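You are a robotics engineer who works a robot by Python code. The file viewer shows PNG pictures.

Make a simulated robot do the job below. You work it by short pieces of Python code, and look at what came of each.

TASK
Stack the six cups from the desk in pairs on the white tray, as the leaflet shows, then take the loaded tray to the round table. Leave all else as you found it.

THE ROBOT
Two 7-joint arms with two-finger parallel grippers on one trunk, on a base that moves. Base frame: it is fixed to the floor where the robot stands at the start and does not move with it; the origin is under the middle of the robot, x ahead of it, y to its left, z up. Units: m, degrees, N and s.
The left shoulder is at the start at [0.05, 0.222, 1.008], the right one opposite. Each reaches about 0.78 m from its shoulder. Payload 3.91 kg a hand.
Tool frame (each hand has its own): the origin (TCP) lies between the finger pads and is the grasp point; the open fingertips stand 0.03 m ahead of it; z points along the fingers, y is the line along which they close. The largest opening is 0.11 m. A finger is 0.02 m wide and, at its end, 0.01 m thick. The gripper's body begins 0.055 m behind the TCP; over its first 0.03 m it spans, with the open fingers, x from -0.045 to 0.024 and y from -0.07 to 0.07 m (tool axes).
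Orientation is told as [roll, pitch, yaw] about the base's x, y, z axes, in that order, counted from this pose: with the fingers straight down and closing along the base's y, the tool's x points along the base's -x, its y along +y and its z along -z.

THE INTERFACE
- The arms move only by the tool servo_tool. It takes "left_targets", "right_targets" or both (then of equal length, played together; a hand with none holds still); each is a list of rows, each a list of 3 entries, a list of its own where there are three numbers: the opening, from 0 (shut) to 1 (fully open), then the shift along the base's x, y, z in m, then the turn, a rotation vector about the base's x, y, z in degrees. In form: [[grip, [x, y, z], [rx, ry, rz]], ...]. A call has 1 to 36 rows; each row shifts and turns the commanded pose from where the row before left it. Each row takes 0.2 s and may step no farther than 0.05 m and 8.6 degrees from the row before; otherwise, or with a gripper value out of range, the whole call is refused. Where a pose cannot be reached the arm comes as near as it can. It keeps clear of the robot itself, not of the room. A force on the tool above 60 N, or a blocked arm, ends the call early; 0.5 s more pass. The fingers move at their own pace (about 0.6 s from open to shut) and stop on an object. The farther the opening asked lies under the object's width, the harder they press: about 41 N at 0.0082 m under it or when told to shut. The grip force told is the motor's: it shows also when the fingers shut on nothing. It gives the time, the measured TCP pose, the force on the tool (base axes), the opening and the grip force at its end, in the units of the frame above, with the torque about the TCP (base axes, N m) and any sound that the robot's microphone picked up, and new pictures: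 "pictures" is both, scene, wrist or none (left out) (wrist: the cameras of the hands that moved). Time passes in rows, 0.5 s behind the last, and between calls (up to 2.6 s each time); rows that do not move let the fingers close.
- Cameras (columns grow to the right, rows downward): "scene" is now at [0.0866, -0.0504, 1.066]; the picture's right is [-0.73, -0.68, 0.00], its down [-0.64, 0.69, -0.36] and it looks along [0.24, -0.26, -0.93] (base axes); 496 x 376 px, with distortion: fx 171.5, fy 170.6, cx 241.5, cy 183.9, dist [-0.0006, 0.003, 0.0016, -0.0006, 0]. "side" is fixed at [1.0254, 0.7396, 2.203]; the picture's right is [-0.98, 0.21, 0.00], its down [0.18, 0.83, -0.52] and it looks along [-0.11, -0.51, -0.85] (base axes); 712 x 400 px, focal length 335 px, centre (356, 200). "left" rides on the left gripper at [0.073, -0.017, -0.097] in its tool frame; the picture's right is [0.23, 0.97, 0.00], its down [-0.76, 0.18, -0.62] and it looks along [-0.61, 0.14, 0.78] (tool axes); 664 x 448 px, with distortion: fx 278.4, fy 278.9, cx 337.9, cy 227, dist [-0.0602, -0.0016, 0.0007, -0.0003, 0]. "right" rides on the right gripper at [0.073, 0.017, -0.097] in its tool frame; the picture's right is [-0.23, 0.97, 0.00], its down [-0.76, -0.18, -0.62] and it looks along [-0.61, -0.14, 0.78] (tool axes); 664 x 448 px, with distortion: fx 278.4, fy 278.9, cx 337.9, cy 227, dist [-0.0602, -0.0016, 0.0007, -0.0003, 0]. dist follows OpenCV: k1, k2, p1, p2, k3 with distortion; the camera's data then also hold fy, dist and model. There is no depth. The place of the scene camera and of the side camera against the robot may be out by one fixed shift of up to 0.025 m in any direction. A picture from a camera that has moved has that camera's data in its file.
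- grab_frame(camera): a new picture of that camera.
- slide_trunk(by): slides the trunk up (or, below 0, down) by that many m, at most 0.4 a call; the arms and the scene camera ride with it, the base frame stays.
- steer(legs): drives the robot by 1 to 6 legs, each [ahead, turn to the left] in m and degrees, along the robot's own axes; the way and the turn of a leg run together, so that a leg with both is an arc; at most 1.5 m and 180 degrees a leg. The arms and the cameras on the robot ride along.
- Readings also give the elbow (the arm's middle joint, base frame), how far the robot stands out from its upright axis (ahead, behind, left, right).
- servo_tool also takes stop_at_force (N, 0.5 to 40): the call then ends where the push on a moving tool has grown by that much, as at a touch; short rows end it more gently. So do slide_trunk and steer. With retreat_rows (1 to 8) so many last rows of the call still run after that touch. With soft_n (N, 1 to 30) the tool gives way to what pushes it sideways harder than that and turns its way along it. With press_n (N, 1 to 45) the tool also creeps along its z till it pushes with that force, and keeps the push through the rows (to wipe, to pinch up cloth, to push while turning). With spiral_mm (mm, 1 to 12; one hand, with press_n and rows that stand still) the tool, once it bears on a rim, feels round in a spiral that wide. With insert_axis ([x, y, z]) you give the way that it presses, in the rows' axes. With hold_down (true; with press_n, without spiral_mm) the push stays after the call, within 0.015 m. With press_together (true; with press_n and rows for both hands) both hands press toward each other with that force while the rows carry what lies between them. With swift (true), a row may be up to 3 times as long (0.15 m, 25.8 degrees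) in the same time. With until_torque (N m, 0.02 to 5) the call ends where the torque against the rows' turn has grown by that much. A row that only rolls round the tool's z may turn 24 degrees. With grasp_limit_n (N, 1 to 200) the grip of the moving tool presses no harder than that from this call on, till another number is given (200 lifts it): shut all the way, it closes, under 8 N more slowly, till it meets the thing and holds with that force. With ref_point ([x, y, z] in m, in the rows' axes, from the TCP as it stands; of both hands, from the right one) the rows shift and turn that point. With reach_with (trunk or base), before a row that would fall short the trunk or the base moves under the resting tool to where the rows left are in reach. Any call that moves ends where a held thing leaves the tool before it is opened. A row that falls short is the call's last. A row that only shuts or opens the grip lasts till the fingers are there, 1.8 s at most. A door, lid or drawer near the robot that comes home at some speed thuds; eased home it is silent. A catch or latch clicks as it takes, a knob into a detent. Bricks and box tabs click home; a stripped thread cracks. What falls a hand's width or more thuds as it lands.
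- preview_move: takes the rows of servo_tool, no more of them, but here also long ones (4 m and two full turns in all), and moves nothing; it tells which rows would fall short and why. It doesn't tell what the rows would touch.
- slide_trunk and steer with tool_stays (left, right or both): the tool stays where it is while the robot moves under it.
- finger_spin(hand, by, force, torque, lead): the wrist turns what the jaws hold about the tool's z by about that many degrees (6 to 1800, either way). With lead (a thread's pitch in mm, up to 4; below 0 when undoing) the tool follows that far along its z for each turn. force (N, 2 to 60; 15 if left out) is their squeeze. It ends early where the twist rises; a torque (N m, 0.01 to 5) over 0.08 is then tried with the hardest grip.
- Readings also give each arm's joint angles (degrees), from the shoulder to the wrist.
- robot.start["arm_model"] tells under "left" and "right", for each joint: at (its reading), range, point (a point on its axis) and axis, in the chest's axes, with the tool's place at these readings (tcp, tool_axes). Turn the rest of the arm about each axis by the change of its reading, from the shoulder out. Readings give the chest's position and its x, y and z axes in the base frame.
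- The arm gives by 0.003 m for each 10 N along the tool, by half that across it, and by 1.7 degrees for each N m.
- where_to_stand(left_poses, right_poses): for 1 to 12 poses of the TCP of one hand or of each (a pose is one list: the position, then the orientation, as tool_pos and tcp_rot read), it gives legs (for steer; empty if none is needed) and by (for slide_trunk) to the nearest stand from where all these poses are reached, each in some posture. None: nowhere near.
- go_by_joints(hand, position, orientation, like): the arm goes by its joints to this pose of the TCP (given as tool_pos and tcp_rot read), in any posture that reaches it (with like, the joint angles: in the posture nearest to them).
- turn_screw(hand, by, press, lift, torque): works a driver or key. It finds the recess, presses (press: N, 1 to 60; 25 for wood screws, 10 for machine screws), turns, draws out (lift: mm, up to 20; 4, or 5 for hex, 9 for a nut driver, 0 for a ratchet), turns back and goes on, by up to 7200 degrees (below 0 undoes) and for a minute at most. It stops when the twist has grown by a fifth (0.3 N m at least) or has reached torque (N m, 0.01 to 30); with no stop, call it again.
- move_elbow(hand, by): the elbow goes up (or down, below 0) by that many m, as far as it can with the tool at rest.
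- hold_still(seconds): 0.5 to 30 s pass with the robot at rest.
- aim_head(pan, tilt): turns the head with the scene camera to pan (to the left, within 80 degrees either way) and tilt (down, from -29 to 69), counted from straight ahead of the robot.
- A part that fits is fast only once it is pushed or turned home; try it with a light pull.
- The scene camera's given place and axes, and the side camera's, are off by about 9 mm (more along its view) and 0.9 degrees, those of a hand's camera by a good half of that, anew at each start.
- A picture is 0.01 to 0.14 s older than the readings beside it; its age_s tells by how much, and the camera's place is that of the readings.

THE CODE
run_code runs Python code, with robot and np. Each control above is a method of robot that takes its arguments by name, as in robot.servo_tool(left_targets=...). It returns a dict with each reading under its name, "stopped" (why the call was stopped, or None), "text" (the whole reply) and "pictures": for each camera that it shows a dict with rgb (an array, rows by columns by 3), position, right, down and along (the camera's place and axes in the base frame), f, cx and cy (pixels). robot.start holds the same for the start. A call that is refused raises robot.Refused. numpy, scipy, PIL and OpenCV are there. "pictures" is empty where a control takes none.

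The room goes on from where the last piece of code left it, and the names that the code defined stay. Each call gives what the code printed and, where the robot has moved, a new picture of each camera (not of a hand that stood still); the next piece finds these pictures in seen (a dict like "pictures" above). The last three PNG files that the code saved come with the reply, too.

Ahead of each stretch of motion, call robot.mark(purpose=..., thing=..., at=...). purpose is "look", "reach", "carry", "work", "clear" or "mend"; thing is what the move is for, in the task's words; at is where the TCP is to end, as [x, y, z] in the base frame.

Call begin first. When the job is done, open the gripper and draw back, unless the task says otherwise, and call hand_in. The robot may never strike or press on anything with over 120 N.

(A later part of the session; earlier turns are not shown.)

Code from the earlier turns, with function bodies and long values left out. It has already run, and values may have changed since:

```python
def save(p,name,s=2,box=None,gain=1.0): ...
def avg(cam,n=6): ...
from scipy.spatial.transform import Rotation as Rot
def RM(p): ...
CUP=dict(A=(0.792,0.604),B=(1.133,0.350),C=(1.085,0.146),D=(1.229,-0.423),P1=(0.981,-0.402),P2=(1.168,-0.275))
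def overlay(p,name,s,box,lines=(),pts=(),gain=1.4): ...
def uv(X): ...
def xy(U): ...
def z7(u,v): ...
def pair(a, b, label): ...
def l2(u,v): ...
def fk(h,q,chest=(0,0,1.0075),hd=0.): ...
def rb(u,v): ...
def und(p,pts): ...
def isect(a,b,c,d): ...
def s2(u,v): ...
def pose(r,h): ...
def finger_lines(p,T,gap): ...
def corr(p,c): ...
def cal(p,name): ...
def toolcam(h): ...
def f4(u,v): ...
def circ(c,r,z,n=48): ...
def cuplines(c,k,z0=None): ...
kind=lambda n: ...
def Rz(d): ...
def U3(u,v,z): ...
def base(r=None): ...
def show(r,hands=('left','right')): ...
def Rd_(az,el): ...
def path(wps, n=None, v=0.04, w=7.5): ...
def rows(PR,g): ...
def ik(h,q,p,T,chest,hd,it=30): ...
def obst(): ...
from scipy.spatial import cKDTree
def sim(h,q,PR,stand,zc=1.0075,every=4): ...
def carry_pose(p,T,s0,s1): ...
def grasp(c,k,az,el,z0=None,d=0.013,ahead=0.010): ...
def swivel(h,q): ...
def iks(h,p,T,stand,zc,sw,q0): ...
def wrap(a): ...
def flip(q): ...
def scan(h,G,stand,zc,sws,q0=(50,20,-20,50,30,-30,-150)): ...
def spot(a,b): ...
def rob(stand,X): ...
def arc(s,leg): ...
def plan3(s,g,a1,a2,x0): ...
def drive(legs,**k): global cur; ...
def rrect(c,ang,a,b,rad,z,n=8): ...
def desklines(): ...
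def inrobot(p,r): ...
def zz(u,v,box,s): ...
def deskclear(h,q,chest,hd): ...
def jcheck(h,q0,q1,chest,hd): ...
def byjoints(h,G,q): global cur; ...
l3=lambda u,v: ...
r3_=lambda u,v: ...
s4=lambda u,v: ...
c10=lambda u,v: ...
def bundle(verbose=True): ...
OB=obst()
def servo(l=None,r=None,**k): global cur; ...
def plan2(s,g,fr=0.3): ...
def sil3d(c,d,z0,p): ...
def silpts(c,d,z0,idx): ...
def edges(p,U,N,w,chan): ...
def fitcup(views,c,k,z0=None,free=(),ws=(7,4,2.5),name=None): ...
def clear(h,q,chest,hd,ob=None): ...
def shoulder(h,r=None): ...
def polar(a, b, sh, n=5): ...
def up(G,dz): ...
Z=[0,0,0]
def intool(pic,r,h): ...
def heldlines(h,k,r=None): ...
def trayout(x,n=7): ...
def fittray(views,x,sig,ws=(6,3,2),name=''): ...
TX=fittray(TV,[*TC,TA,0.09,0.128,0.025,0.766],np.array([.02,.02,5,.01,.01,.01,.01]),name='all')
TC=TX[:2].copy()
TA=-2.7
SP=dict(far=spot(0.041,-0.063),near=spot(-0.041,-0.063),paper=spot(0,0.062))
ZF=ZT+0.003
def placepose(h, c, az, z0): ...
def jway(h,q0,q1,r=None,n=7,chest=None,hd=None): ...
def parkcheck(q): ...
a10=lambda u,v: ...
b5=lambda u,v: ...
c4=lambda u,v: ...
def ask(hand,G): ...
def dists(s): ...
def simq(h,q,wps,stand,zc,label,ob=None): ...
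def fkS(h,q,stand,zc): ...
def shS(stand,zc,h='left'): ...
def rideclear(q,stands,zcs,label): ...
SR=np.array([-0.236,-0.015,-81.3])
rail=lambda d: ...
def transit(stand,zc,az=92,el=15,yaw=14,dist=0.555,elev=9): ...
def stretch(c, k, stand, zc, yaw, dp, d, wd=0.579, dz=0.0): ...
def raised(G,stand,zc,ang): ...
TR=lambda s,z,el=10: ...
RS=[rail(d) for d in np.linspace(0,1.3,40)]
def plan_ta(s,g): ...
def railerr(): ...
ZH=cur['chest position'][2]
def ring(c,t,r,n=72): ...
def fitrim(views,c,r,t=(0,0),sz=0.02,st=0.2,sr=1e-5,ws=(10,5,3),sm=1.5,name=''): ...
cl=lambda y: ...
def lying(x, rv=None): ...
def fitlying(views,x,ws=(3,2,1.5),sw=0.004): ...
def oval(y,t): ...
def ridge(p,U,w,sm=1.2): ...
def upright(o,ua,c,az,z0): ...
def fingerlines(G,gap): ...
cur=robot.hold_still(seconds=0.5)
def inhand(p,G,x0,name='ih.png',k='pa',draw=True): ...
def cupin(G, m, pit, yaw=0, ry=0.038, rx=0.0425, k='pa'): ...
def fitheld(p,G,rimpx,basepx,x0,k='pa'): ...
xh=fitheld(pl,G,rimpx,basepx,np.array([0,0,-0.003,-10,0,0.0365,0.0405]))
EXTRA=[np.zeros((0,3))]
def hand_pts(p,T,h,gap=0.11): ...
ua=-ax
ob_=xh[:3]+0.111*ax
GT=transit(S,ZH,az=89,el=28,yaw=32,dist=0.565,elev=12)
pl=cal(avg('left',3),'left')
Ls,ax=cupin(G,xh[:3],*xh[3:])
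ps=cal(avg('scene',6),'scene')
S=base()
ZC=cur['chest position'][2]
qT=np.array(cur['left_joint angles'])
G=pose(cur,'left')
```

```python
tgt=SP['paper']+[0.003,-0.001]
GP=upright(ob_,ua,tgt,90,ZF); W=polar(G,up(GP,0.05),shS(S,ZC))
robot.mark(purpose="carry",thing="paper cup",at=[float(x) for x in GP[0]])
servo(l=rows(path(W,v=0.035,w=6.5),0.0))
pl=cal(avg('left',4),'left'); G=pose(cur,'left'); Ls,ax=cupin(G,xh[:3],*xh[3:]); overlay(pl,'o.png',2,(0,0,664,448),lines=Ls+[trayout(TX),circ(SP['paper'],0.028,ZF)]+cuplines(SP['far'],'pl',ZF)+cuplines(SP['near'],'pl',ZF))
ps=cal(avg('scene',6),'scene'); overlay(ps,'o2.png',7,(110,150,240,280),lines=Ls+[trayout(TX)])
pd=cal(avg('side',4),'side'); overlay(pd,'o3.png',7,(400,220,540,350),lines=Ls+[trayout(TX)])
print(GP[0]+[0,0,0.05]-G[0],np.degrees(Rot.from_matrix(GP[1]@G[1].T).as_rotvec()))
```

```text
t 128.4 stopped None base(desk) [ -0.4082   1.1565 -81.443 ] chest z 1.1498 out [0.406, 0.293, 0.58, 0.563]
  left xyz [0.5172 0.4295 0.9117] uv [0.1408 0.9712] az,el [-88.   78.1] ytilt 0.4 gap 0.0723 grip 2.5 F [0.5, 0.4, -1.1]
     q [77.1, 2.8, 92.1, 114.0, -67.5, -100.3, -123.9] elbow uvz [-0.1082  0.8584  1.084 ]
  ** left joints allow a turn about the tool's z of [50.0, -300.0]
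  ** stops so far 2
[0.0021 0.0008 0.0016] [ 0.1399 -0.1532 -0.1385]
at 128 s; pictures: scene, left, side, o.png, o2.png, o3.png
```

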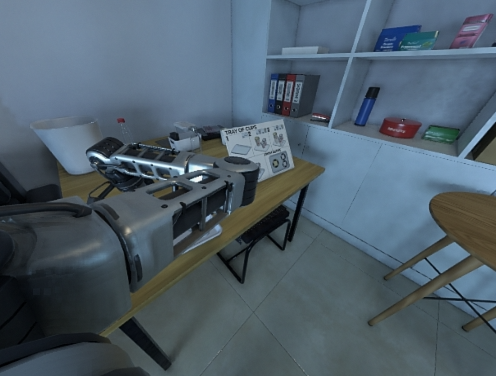

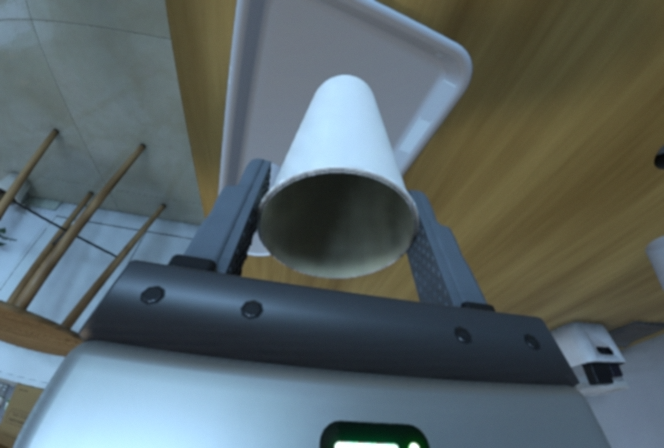

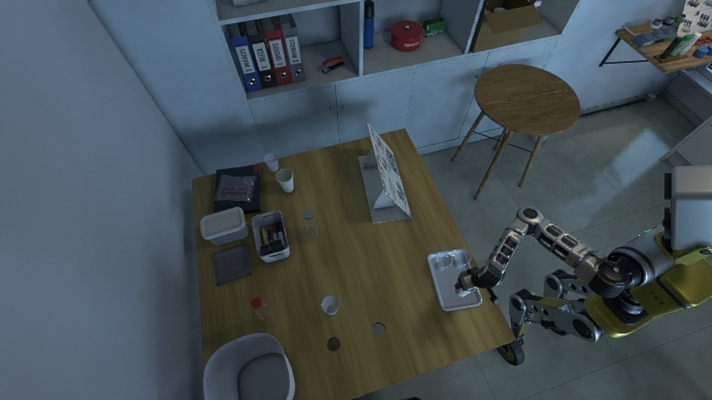

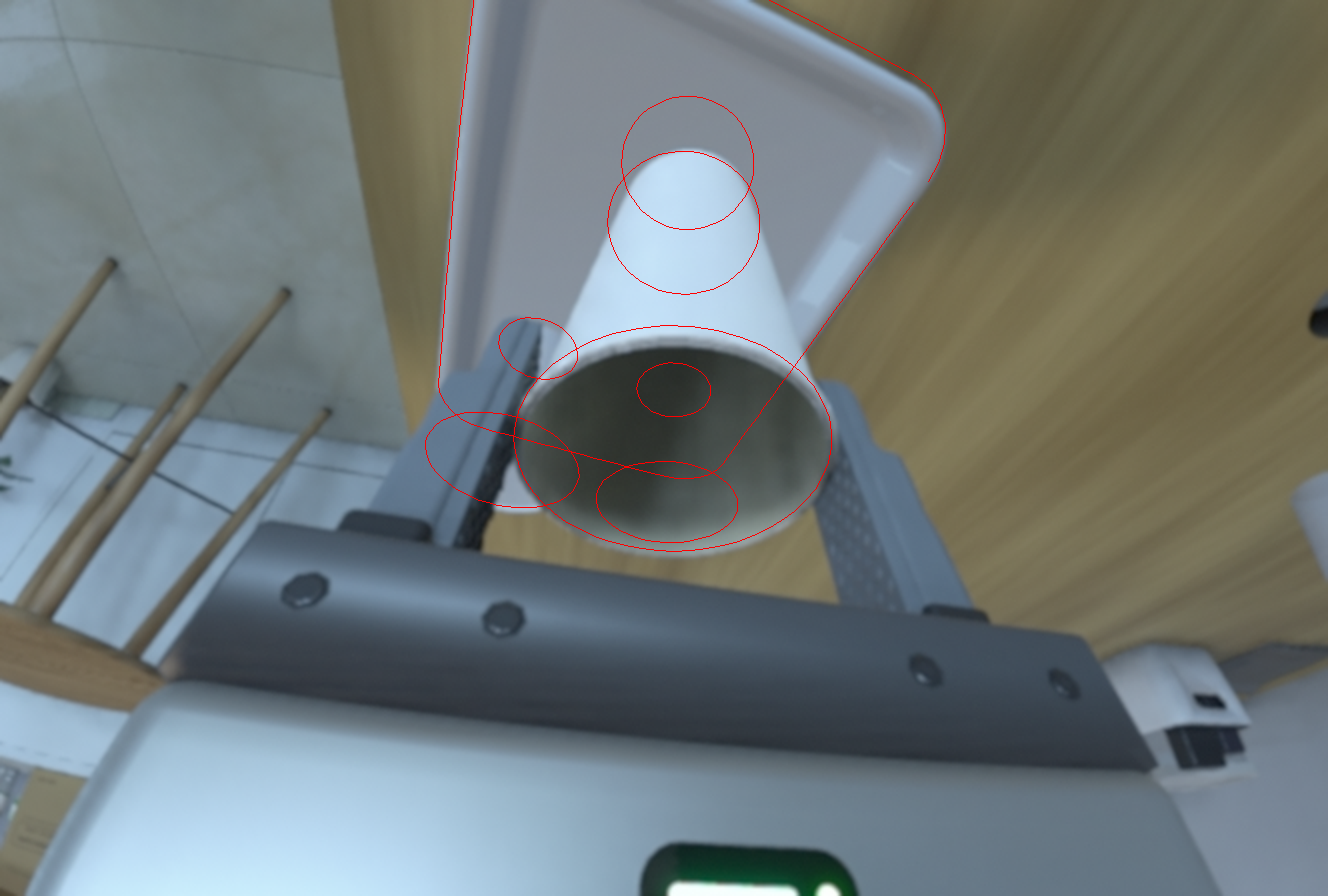

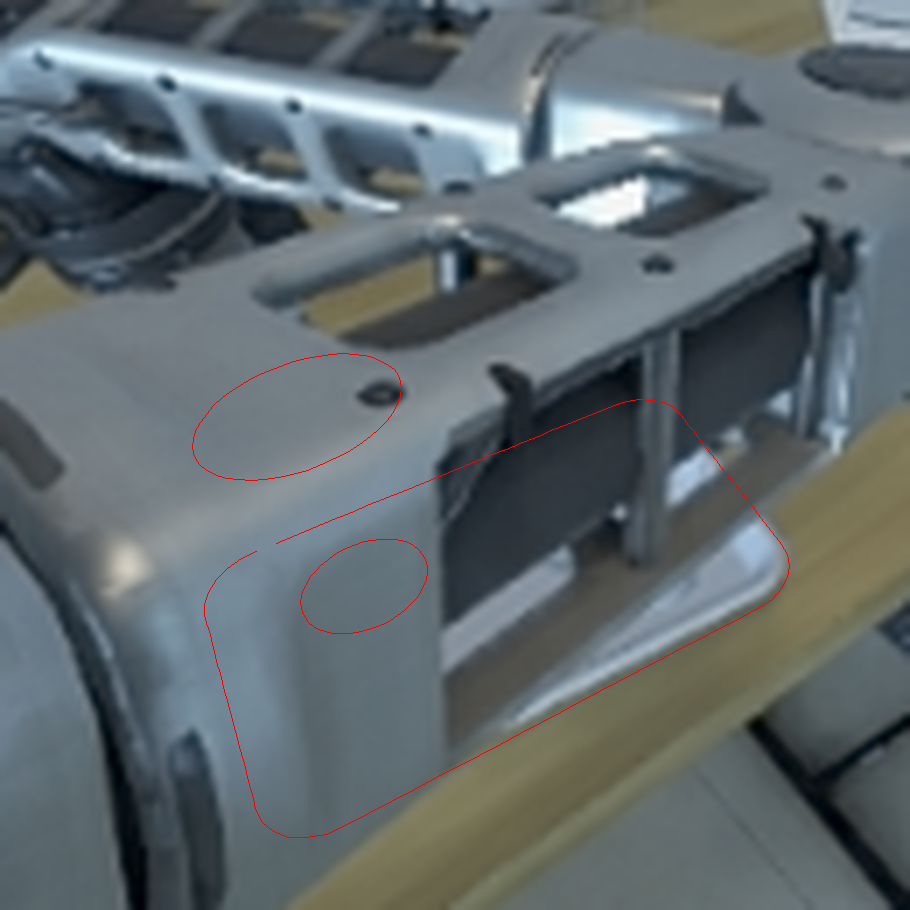

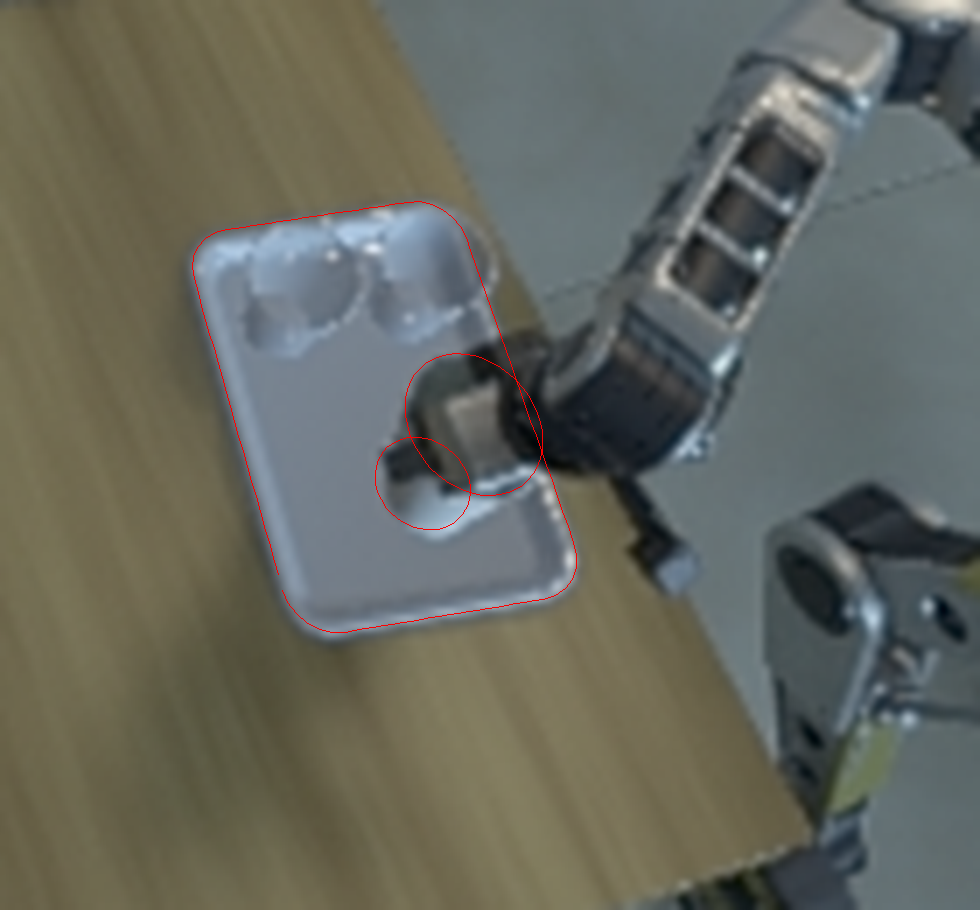

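```python
xt=fittray([pl],TX,np.array([.01,.01,1,1e-5,1e-5,1e-5,1e-5]),name='wrist')
tgt=xt[:2]+Rz(xt[2])[:2,:2]@np.array([0,0.062]); print(tgt, SP['paper'])
GP=upright(ob_,ua,tgt,90,ZF); d=GP[0]-G[0]; print(d)
PRa=path([G,up(GP,0.010)],v=0.02)
servo(l=rows(PRa,0.0))
servo(l=[[0.0,[0,0,-0.0035],Z]]*4,stop_at_force=2.0)
pl=cal(avg('left',4),'left'); G=pose(cur,'left'); Ls,ax=cupin(G,xh[:3],*xh[3:]); overlay(pl,'o.png',2,(0,0,664,448),lines=Ls+[trayout(xt)])
print(G[0]+G[1]@ob_)
```

```text
tray wrist [ 0.5149  0.3601 -3.3186  0.0908  0.1295  0.0295  0.7628] med px 0.25 [49]
[0.5185 0.422 ] [0.5186 0.4242]
[-0.001  -0.0004 -0.0484]
t 129.6 stopped None base(desk) [ -0.4082   1.1565 -81.443 ] chest z 1.1492 out [0.403, 0.293, 0.578, 0.563]
  left xyz [0.5163 0.4303 0.8741] uv [0.14  0.972] az,el [-86.6  78.6] ytilt 0.7 gap 0.0723 grip 2.8 F [-0.4, 0.7, -0.1]
     q [74.3, 2.1, 97.3, 112.6, -63.1, -95.9, -123.8] elbow uvz [-0.1122  0.8634  1.0656]
  ** left joints allow a turn about the tool's z of [60.0, -300.0]
  ** stops so far 2
t 131.0 stopped stopped in row 4 (left hand): the force on the tool changed by as much as was asked; the commanded pose now lies on the row's line, as far along as the tool got base(desk) [ -0.4082   1.1565 -81.443 ] chest z 1.1492 out [0.402, 0.293, 0.579, 0.563]
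  left xyz [0.5178 0.4312 0.8638] uv [0.1416 0.9728] az,el [-86.6  78.6] ytilt 0.7 gap 0.0722 grip 2.5 F [0.6, 0.6, 0.1]
     q [73.3, 2.2, 98.6, 111.9, -61.6, -94.9, -123.6] elbow uvz [-0.1088  0.8657  1.0624]
  ** left joints allow a turn about the tool's z of [60.0, -300.0]
  ** stops so far 2
  ** stopped in row 4 (left hand) the force on the tool changed by as much as was asked; the commanded pose now lies on the row's line, as far along as the tool got
[0.5203 0.4248 0.7514]
at 131 s; pictures: scene, left, side, o.png
```

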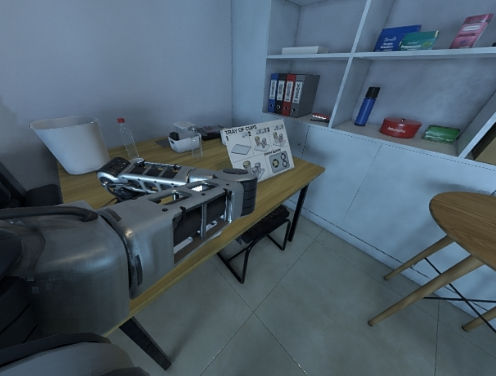

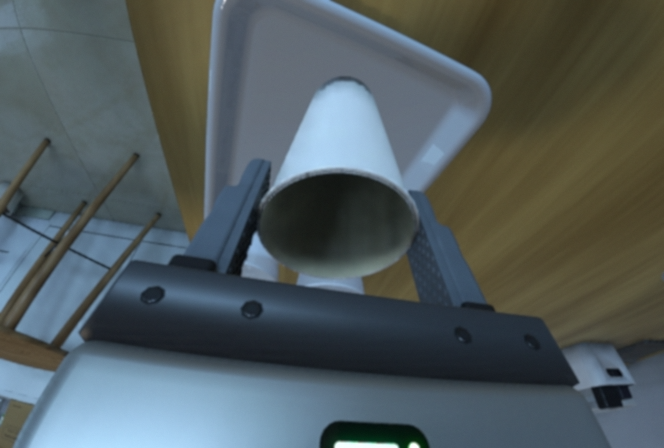

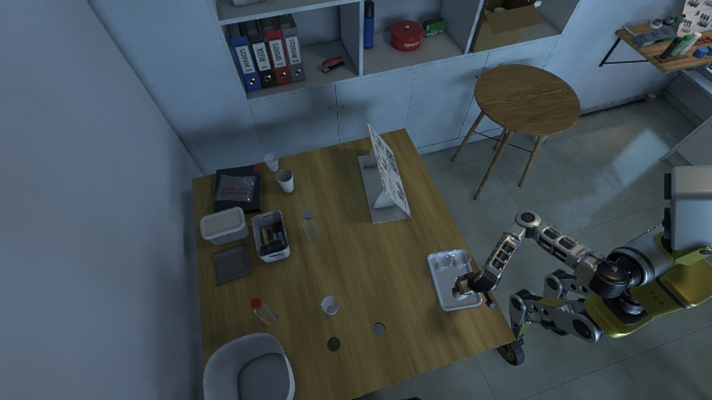

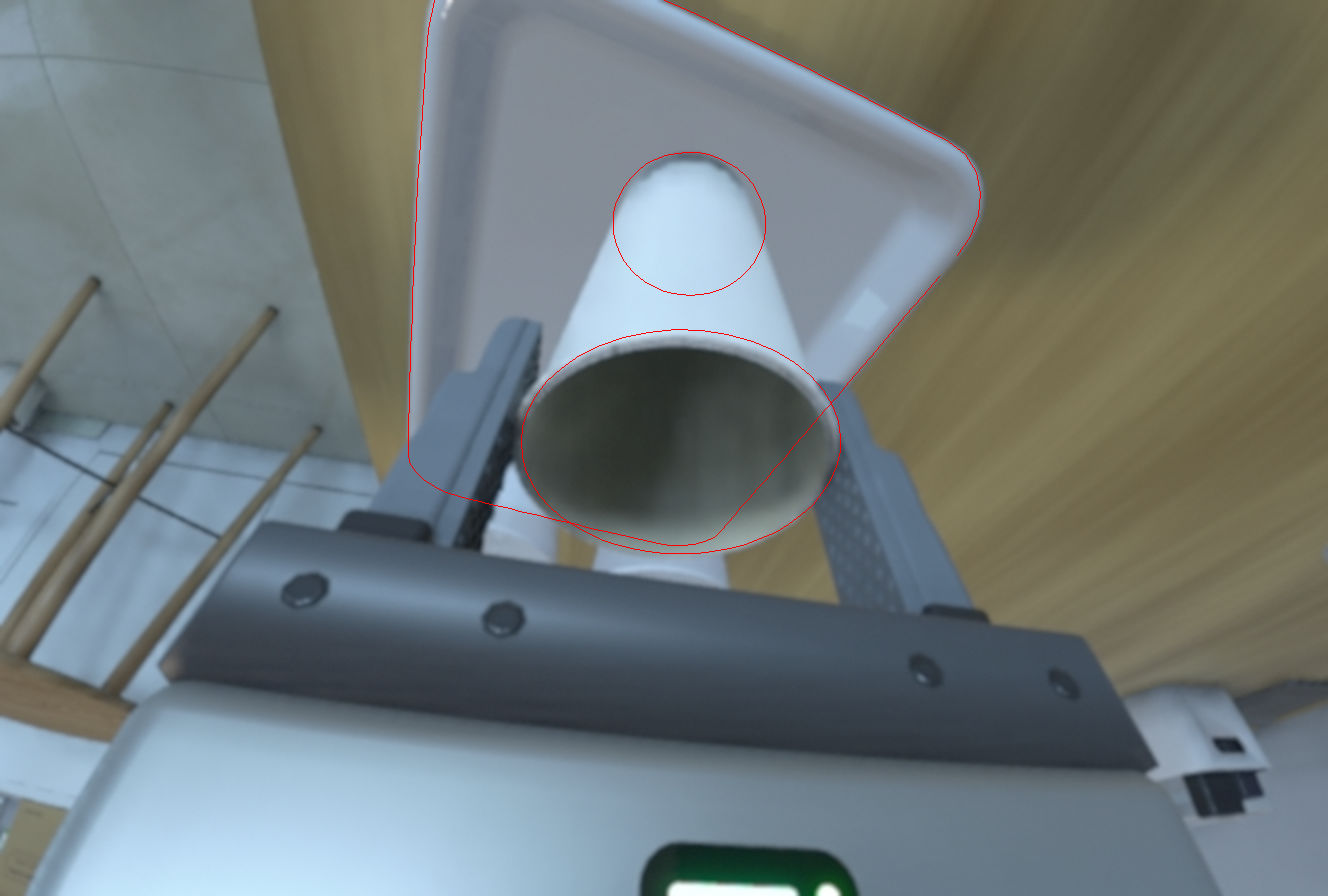

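```python
EXTRA[0]=np.zeros((0,3)); TX=TX.copy(); 
PP1=(G[0]+G[1]@ob_)[:2]
OB['pcup']=np.vstack([circ(PP1,0.0425,ZF+0.111,24),circ(PP1,0.035,ZF+0.05,24)])
print(uv(CUP['P2']),uv(CUP['D']))
CUP['P2']=xy([0.729,0.217]); CUP['D']=xy([0.7755,0.067])
S=base(); q0=np.array(cur['left_joint angles']); G=pose(cur,'left')
def fetchplan(n,k,ZL,yaw,dp,d,wd,ang=11.5,S0=SR):
    Gg,ah=stretch(CUP[n],k,S0,ZL,yaw,dp,d,wd); Gr=raised(Gg,S0,ZL,ang); Gt=up(Gr,ZH-ZL); return Gg,ah,Gr,Gt
for yaw,ang in ((10,11.5),(16,11.5),(16,13)):
    Gg,ah,Gr,Gt=fetchplan('P2','pa',0.92,yaw,0,0.007,0.578,ang)
    Gt1=carry_pose(*Gt,SR,S); print('ahead %.4f'%ah,'el %.1f'%np.degrees(np.arcsin(-Gg[1][2,2])),uv(Gt1[0]),Gt1[0][2])
    W=[G]+polar(up(G,0.06),Gt1,shS(S,ZH))
    q=simq('left',q0,W,S,ZH,'to transit'); rideclear(q,RS,[ZH]*40,'ride'); rideclear(q,[SR]*12,np.linspace(ZH,0.92,12),'down')
    q2=simq('left',q,polar(Gr,Gg,shS(SR,0.92),3),SR,0.92,'grasp')
    print(robot.preview_move(left_targets=rows(path(W),1.0))['text'][:400])
```

```text
[0.7311 0.2186] [0.7781 0.0675]
ahead 0.0177 el 5.0 [0.5404 1.3773] 1.1986474314720745
to transit       21 [  43.   85.   91.   28.  -54.  -22. -172.] sw -44 err 0.001 lim 0 step 9 {'leaflet': 0.391, 'bottle': 0.599, 'cups': 0.073, 'D': 1.006, 'pcup': 0.012, 'cab': 1.105, 'desk': 0.082}
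ride             {'leaflet': 0.068, 'bottle': 0.205, 'cups': 0.245, 'D': 0.333, 'pcup': 0.217, 'cab': 0.234, 'desk': 0.34}
down             {'leaflet': 0.072, 'bottle': 0.203, 'cups': 0.713, 'D': 0.114, 'pcup': 0.824, 'cab': 0.234, 'desk': 0.111}
grasp            5 [  22.   76.  124.   28.  -66.   -9. -168.] sw -54 err 0.003 lim 0 step 12 {'leaflet': 0.092, 'bottle': 0.193, 'cups': 0.706, 'D': 0.051, 'pcup': 0.821, 'cab': 0.234, 'desk': 0.058}
every row is in reach
ahead 0.0247 el 5.0 [0.5354 1.3718] 1.1992566527004909
to transit       21 [  44.   84.   83.   28.  -69.  -26. -152.] sw -37 err 0.000 lim 14 step 9 {'leaflet': 0.391, 'bottle': 0.599, 'cups': 0.073, 'D': 1.006, 'pcup': 0.012, 'cab': 1.105, 'desk': 0.082}
ride             {'leaflet': 0.063, 'bottle': 0.205, 'cups': 0.24, 'D': 0.332, 'pcup': 0.212, 'cab': 0.234, 'desk': 0.337}
down             {'leaflet': 0.08, 'bottle': 0.209, 'cups': 0.725, 'D': 0.111, 'pcup': 0.834, 'cab': 0.234, 'desk': 0.107}
grasp            5 [  28.   75.  115.   28. -101.  -14. -131.] sw -52 err 0.000 lim 20 step 11 {'leaflet': 0.097, 'bottle': 0.198, 'cups': 0.719, 'D': 0.049, 'pcup': 0.832, 'cab': 0.234, 'desk': 0.058}
every row is in reach
ahead 0.0247 el 5.0 [0.5335 1.3713] 1.2142637025581065
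to transit       21 [  47.   85.   76.   28.  -65.  -28. -153.] sw -34 err 0.000 lim 13 step 9 {'leaflet': 0.391, 'bottle': 0.599, 'cups': 0.073, 'D': 1.006, 'pcup': 0.012, 'cab': 1.105, 'desk': 0.082}
ride             {'leaflet': 0.069, 'bottle': 0.22, 'cups': 0.246, 'D': 0.347, 'pcup': 0.218, 'cab': 0.234, 'desk': 0.343}
down             {'leaflet': 0.077, 'bottle': 0.214, 'cups': 0.727, 'D': 0.125, 'pcup': 0.835, 'cab': 0.234, 'desk': 0.114}
grasp            6 [  30.   75.  115.   28. -103.  -13. -130.] sw -54 err 0.000 lim 18 step 11 {'leaflet': 0.094, 'bottle': 0.198, 'cups': 0.719, 'D': 0.049, 'pcup': 0.832, 'cab': 0.233, 'desk': 0.059}
every row is in reach
at 131 s; pictures: scene, side
```

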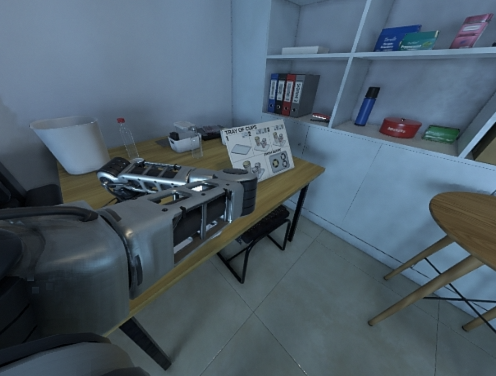

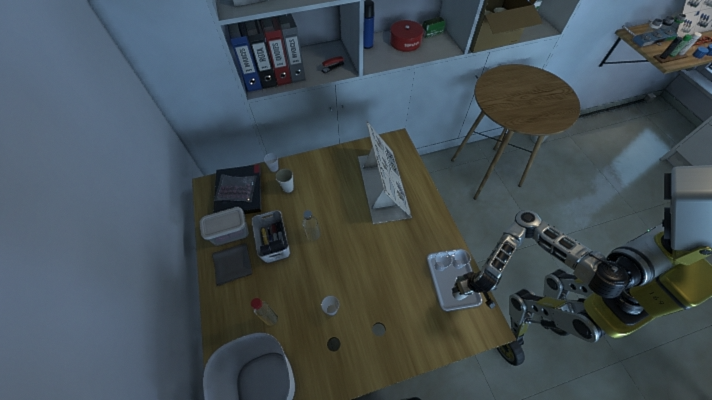

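```python
Gg,ah,Gr,Gt=fetchplan('P2','pa',0.92,15,0,0.007,0.578,11.5); Gt1=carry_pose(*Gt,SR,S)
W=[G]+polar(up(G,0.065),Gt1,shS(S,ZH)); PR=path(W)
tr=cKDTree(OB['pcup']); cl=[tr.query(hand_pts(p,R.as_matrix(),'left'))[0].min() for p,R in zip(*PR)]; print(np.round(cl,3))
assert min(cl[3:])>0.02
robot.mark(purpose="clear",thing="paper cup",at=[float(x) for x in Gt1[0]])
servo(l=[[1.0,Z,Z]]+rows(PR,1.0))
qT=np.array(cur['left_joint angles']); rideclear(qT,RS,[ZH]*40,'ride'); rideclear(qT,[SR]*12,np.linspace(ZH,0.92,12),'down'); print(railerr())
ps=cal(avg('scene',6),'scene'); overlay(ps,'o2.png',7,(120,160,240,280),lines=cuplines(PP1,'pa',ZF)+[trayout(TX)])
pd=cal(avg('side',4),'side'); overlay(pd,'o3.png',8,(410,230,510,330),lines=cuplines(PP1,'pa',ZF)+[trayout(TX)])
```

```text
[0.012 0.015 0.02  0.04  0.045 0.047 0.067 0.104 0.143 0.169 0.197 0.227 0.26  0.29  0.32  0.352 0.384 0.415 0.445 0.473 0.491 0.5  ]
t 136.0 stopped None base(desk) [ -0.4082   1.1565 -81.443 ] chest z 1.1494 out [0.293, 0.293, 1.024, 0.563]
  left xyz [0.8731 0.8668 1.2016] uv [0.5366 1.3727] az,el [33.8  5.2] ytilt -0.0 gap 0.1097 grip 0.0 F [0.7, -0.7, 1.5]
     q [45.0, 85.5, 81.0, 25.2, -69.4, -25.7, -150.0] elbow uvz [0.113  1.1807 1.1484]
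  ** left joints allow a turn about the tool's z of [20.0, -320.0]
  ** stops so far 2
ride             {'leaflet': 0.07, 'bottle': 0.207, 'cups': 0.247, 'D': 0.334, 'pcup': 0.219, 'cab': 0.234, 'desk': 0.344}
down             {'leaflet': 0.075, 'bottle': 0.21, 'cups': 0.726, 'D': 0.113, 'pcup': 0.836, 'cab': 0.234, 'desk': 0.115}
left of rail 0.0070, to go 1.184, heading -0.14
at 136 s; pictures: scene, left, side, o2.png, o3.png
```

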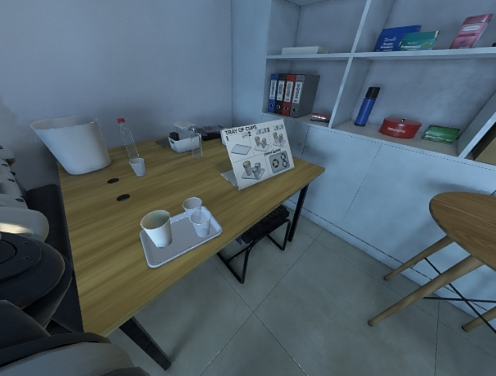

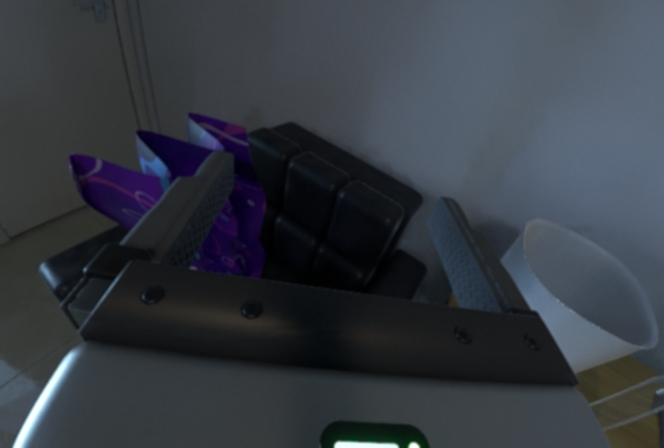

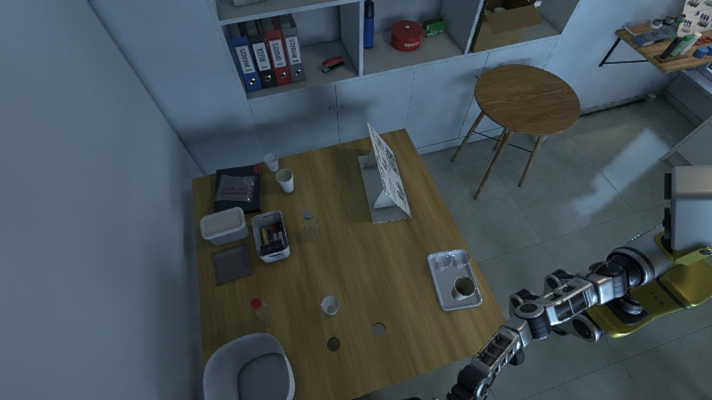

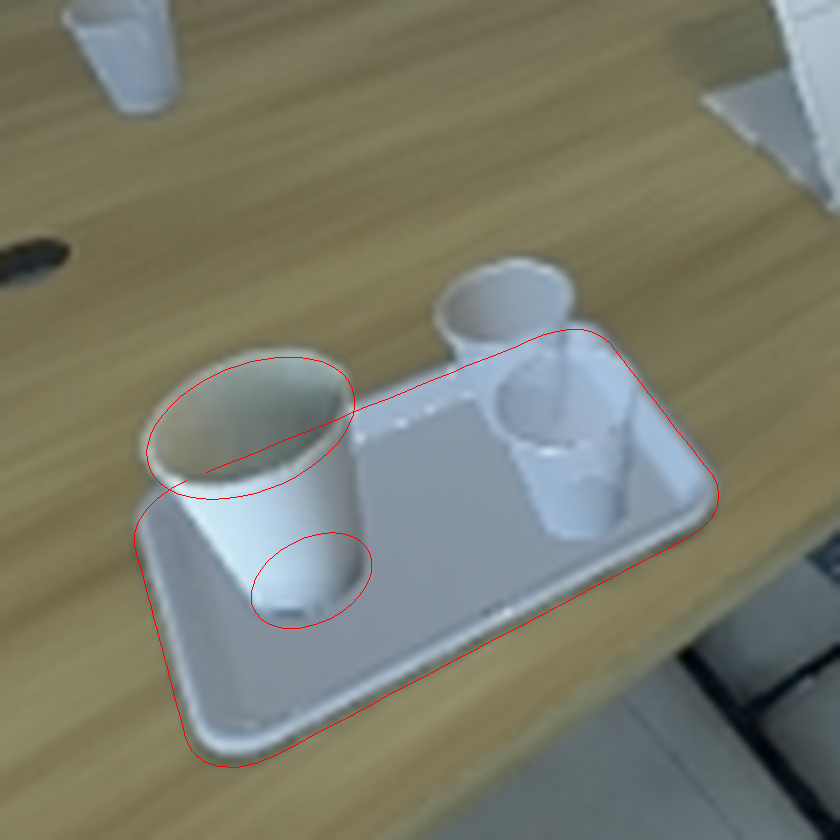

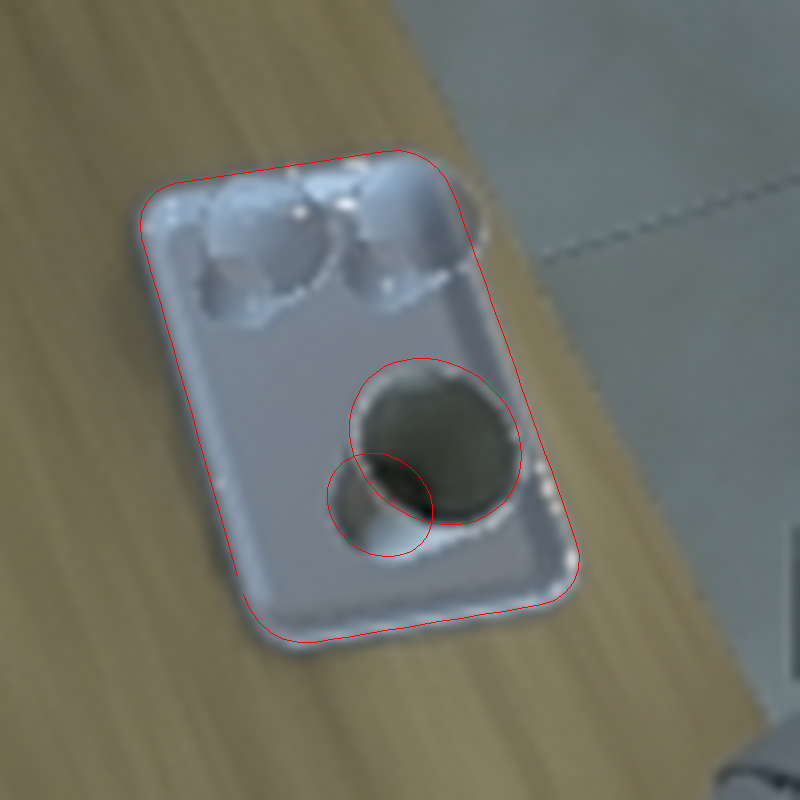

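```python
robot.mark(purpose="reach",thing="second paper cup",at=[float(x) for x in Gg[0]])
legs=plan2(base(),rail(0.42),fr=0.5); print(legs)
drive(legs); print(railerr())
```

```text
[[0.3820376466358097, -0.8390154397896527], [0.3820376466358097, 0.9819887995799556]]
t 140.7 stopped None base(desk) [ -0.2984   0.4047 -81.343 ] chest z 1.1485 out [0.293, 0.293, 1.024, 0.563]
  left xyz [1.0526 0.1287 1.2021] uv [0.6453 0.6209] az,el [34.  5.] ytilt 0.1 gap 0.1097 grip 0.1 F [0.5, 1.0, 0.3]
     q [45.2, 85.4, 81.3, 25.5, -69.4, -25.6, -150.4] elbow uvz [0.2198 0.4276 1.1488]
  right xyz [-0.2614 -0.3591  1.6346] uv [-0.709  0.26 ] az,el [-85.7 -76.8] ytilt 5.8 gap 0.0974 grip 0.1 F [0.2, -0.4, -0.6]
     q [80.2, 114.2, -4.3, 112.1, -2.4, -21.7, -94.0] elbow uvz [-0.7977  0.395   1.1898]
  ** stops so far 2
left of rail 0.0018, to go 0.424, heading -0.04
at 141 s; pictures: scene, right, left, side
```

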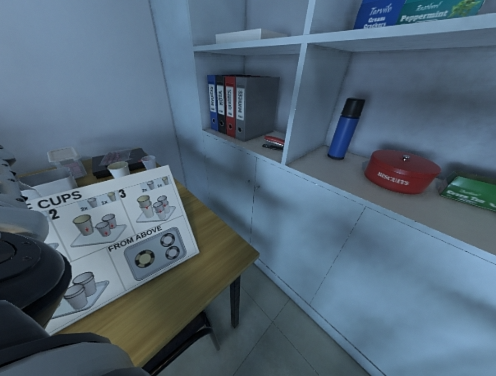

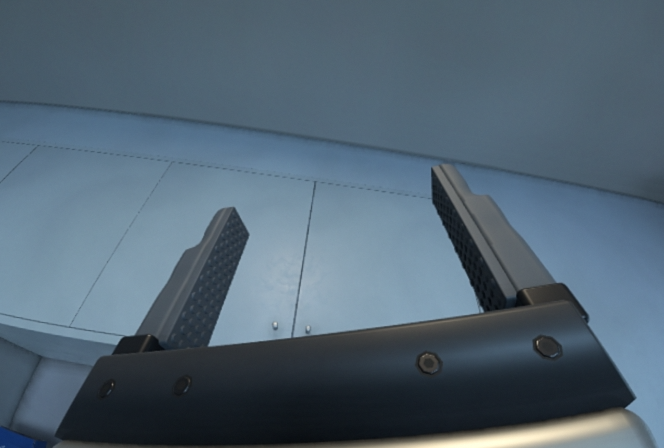

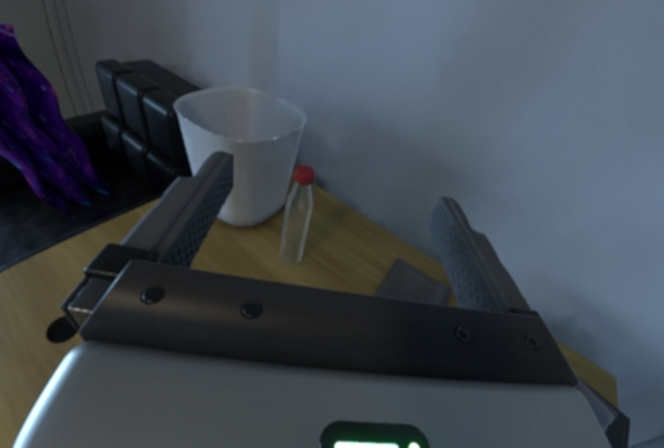

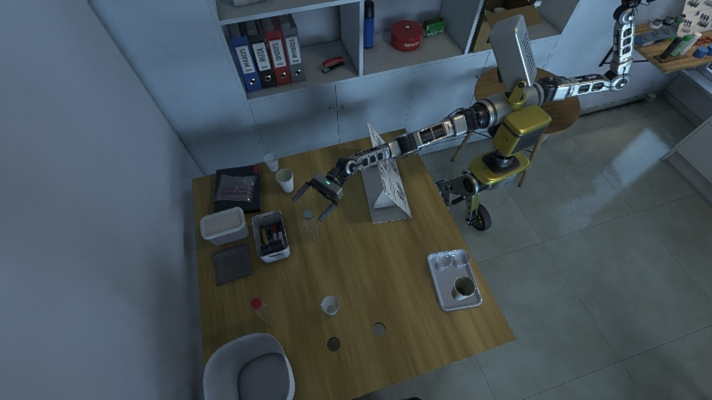

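```python
ps=cal(avg('scene',10),'scene'); save(ps,'lf.png',6,box=(20,150,220,340),gain=1.0)
drive([[0.422,0]]); print(railerr())
```

```text
t 143.5 stopped None base(desk) [ -0.2391  -0.0071 -81.343 ] chest z 1.1481 out [0.293, 0.293, 1.023, 0.563]
  left xyz [ 1.1534 -0.2764  1.2007] uv [0.7072 0.2081] az,el [33.9  5. ] ytilt 0.1 gap 0.1097 grip 0.0 F [0.0, 0.2, 0.3]
     q [45.2, 85.4, 81.3, 25.5, -69.4, -25.6, -150.4] elbow uvz [0.2868 0.0124 1.1481]
  right xyz [-0.1588 -0.7621  1.6335] uv [-0.6451 -0.1509] az,el [-85.8 -76.8] ytilt 5.8 gap 0.0974 grip 0.1 F [0.3, -0.8, 0.4]
     q [80.2, 114.2, -4.3, 112.1, -2.4, -21.7, -94.0] elbow uvz [-0.7371 -0.0182  1.1876]
  ** stops so far 2
left of rail -0.0018, to go 0.008, heading -0.04
at 144 s; pictures: scene, right, left, side, lf.png
```

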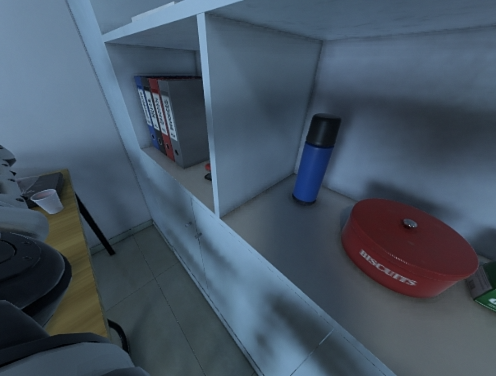

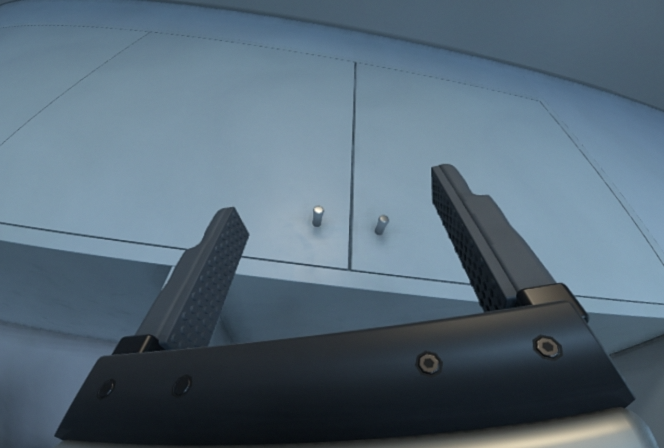

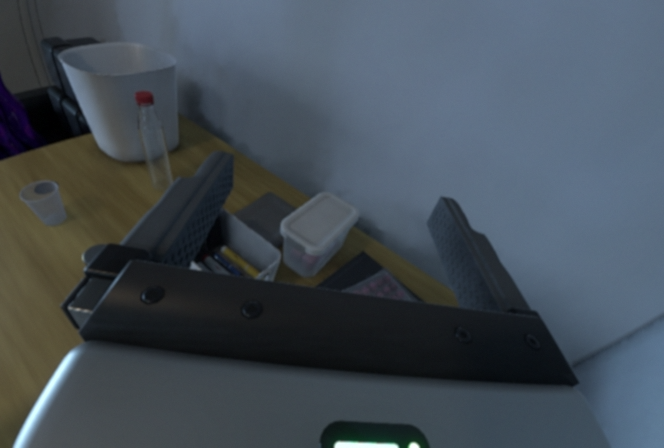

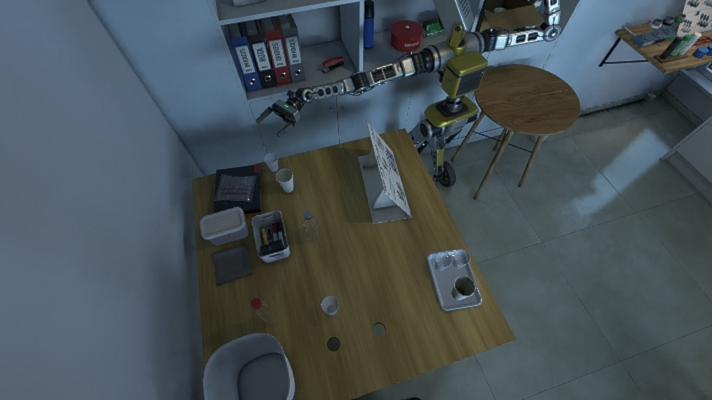

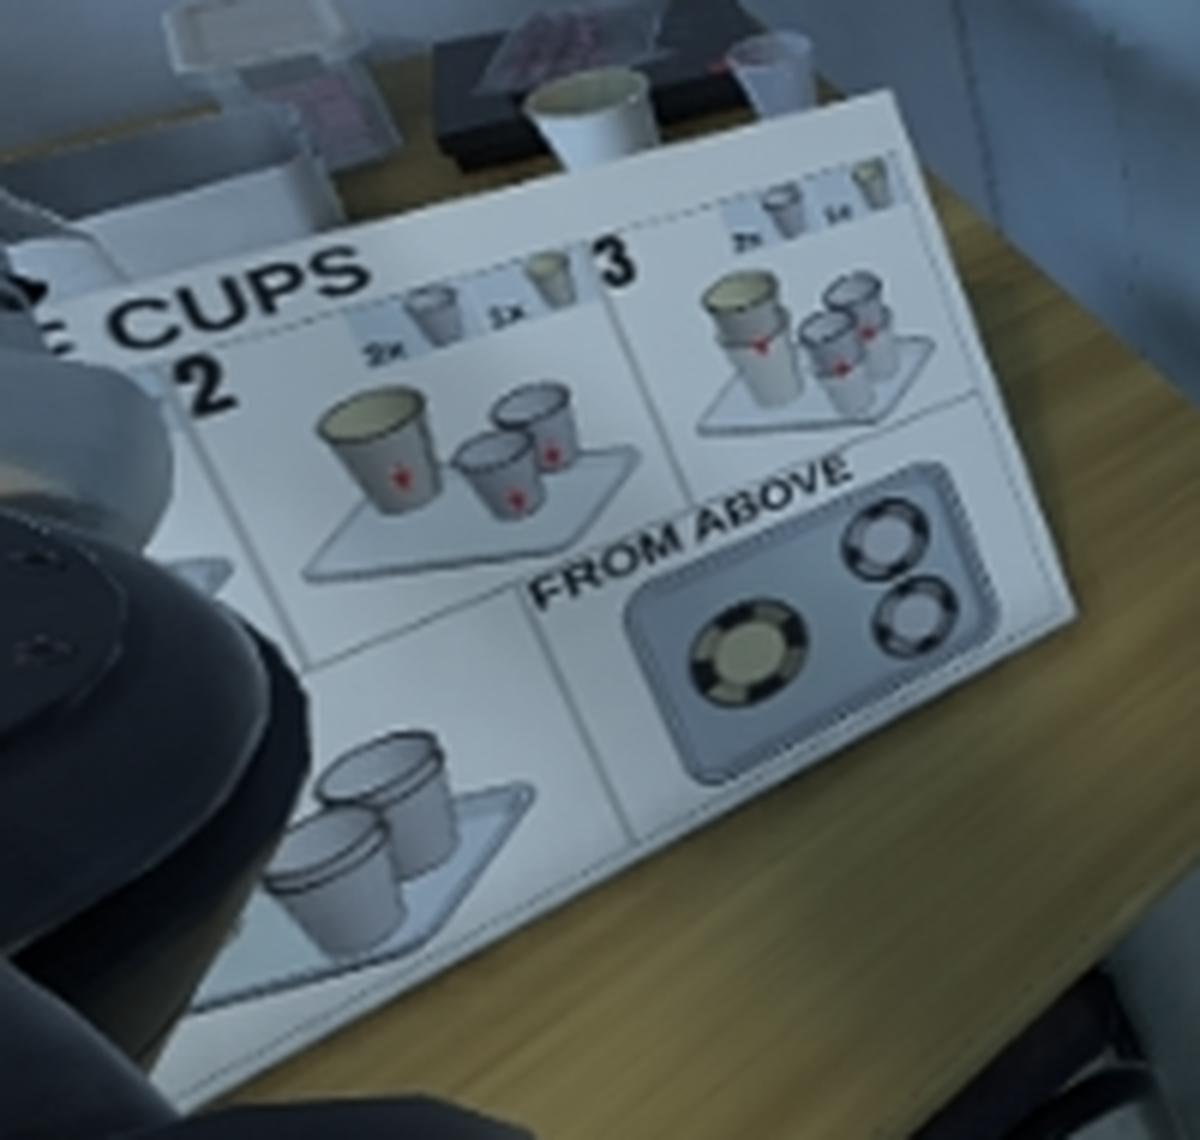

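```python
S=base(); qT=np.array(cur['left_joint angles']); rideclear(qT,[S]*12,np.linspace(ZH,0.92,12),'down')
cur=robot.slide_trunk(by=float(0.92-cur['chest position'][2])); show(cur)
pl=cal(avg('left',5),'left'); overlay(pl,'o.png',2,(0,0,664,448),lines=cuplines(CUP['P2'],'pa')+cuplines(CUP['D'],'pl'))
```

```text
down             {'leaflet': 0.067, 'bottle': 0.202, 'cups': 0.718, 'D': 0.116, 'pcup': 0.827, 'cab': 0.242, 'desk': 0.114}
t 146.8 stopped None base(desk) [ -0.239   -0.0076 -81.343 ] chest z 0.9202 out [0.293, 0.293, 1.024, 0.563]
  left xyz [ 1.1538 -0.2763  0.9737] uv [0.7076 0.2082] az,el [33.8  5.3] ytilt 0.1 gap 0.1097 grip 0.0 F [0.2, 0.4, -0.7]
     q [45.4, 85.4, 81.3, 25.4, -69.6, -25.6, -150.3] elbow uvz [0.2855 0.0153 0.9224]
  right xyz [-0.1609 -0.7604  1.4075] uv [-0.6471 -0.1491] az,el [-85.8 -76.8] ytilt 5.8 gap 0.0974 grip 0.1 F [-0.2, -0.1, 0.4]
     q [80.2, 114.3, -4.2, 112.0, -2.1, -21.6, -94.3] elbow uvz [-0.7377 -0.0163  0.9632]
  ** stops so far 2
at 147 s; pictures: scene, right, left, side, o.png
```

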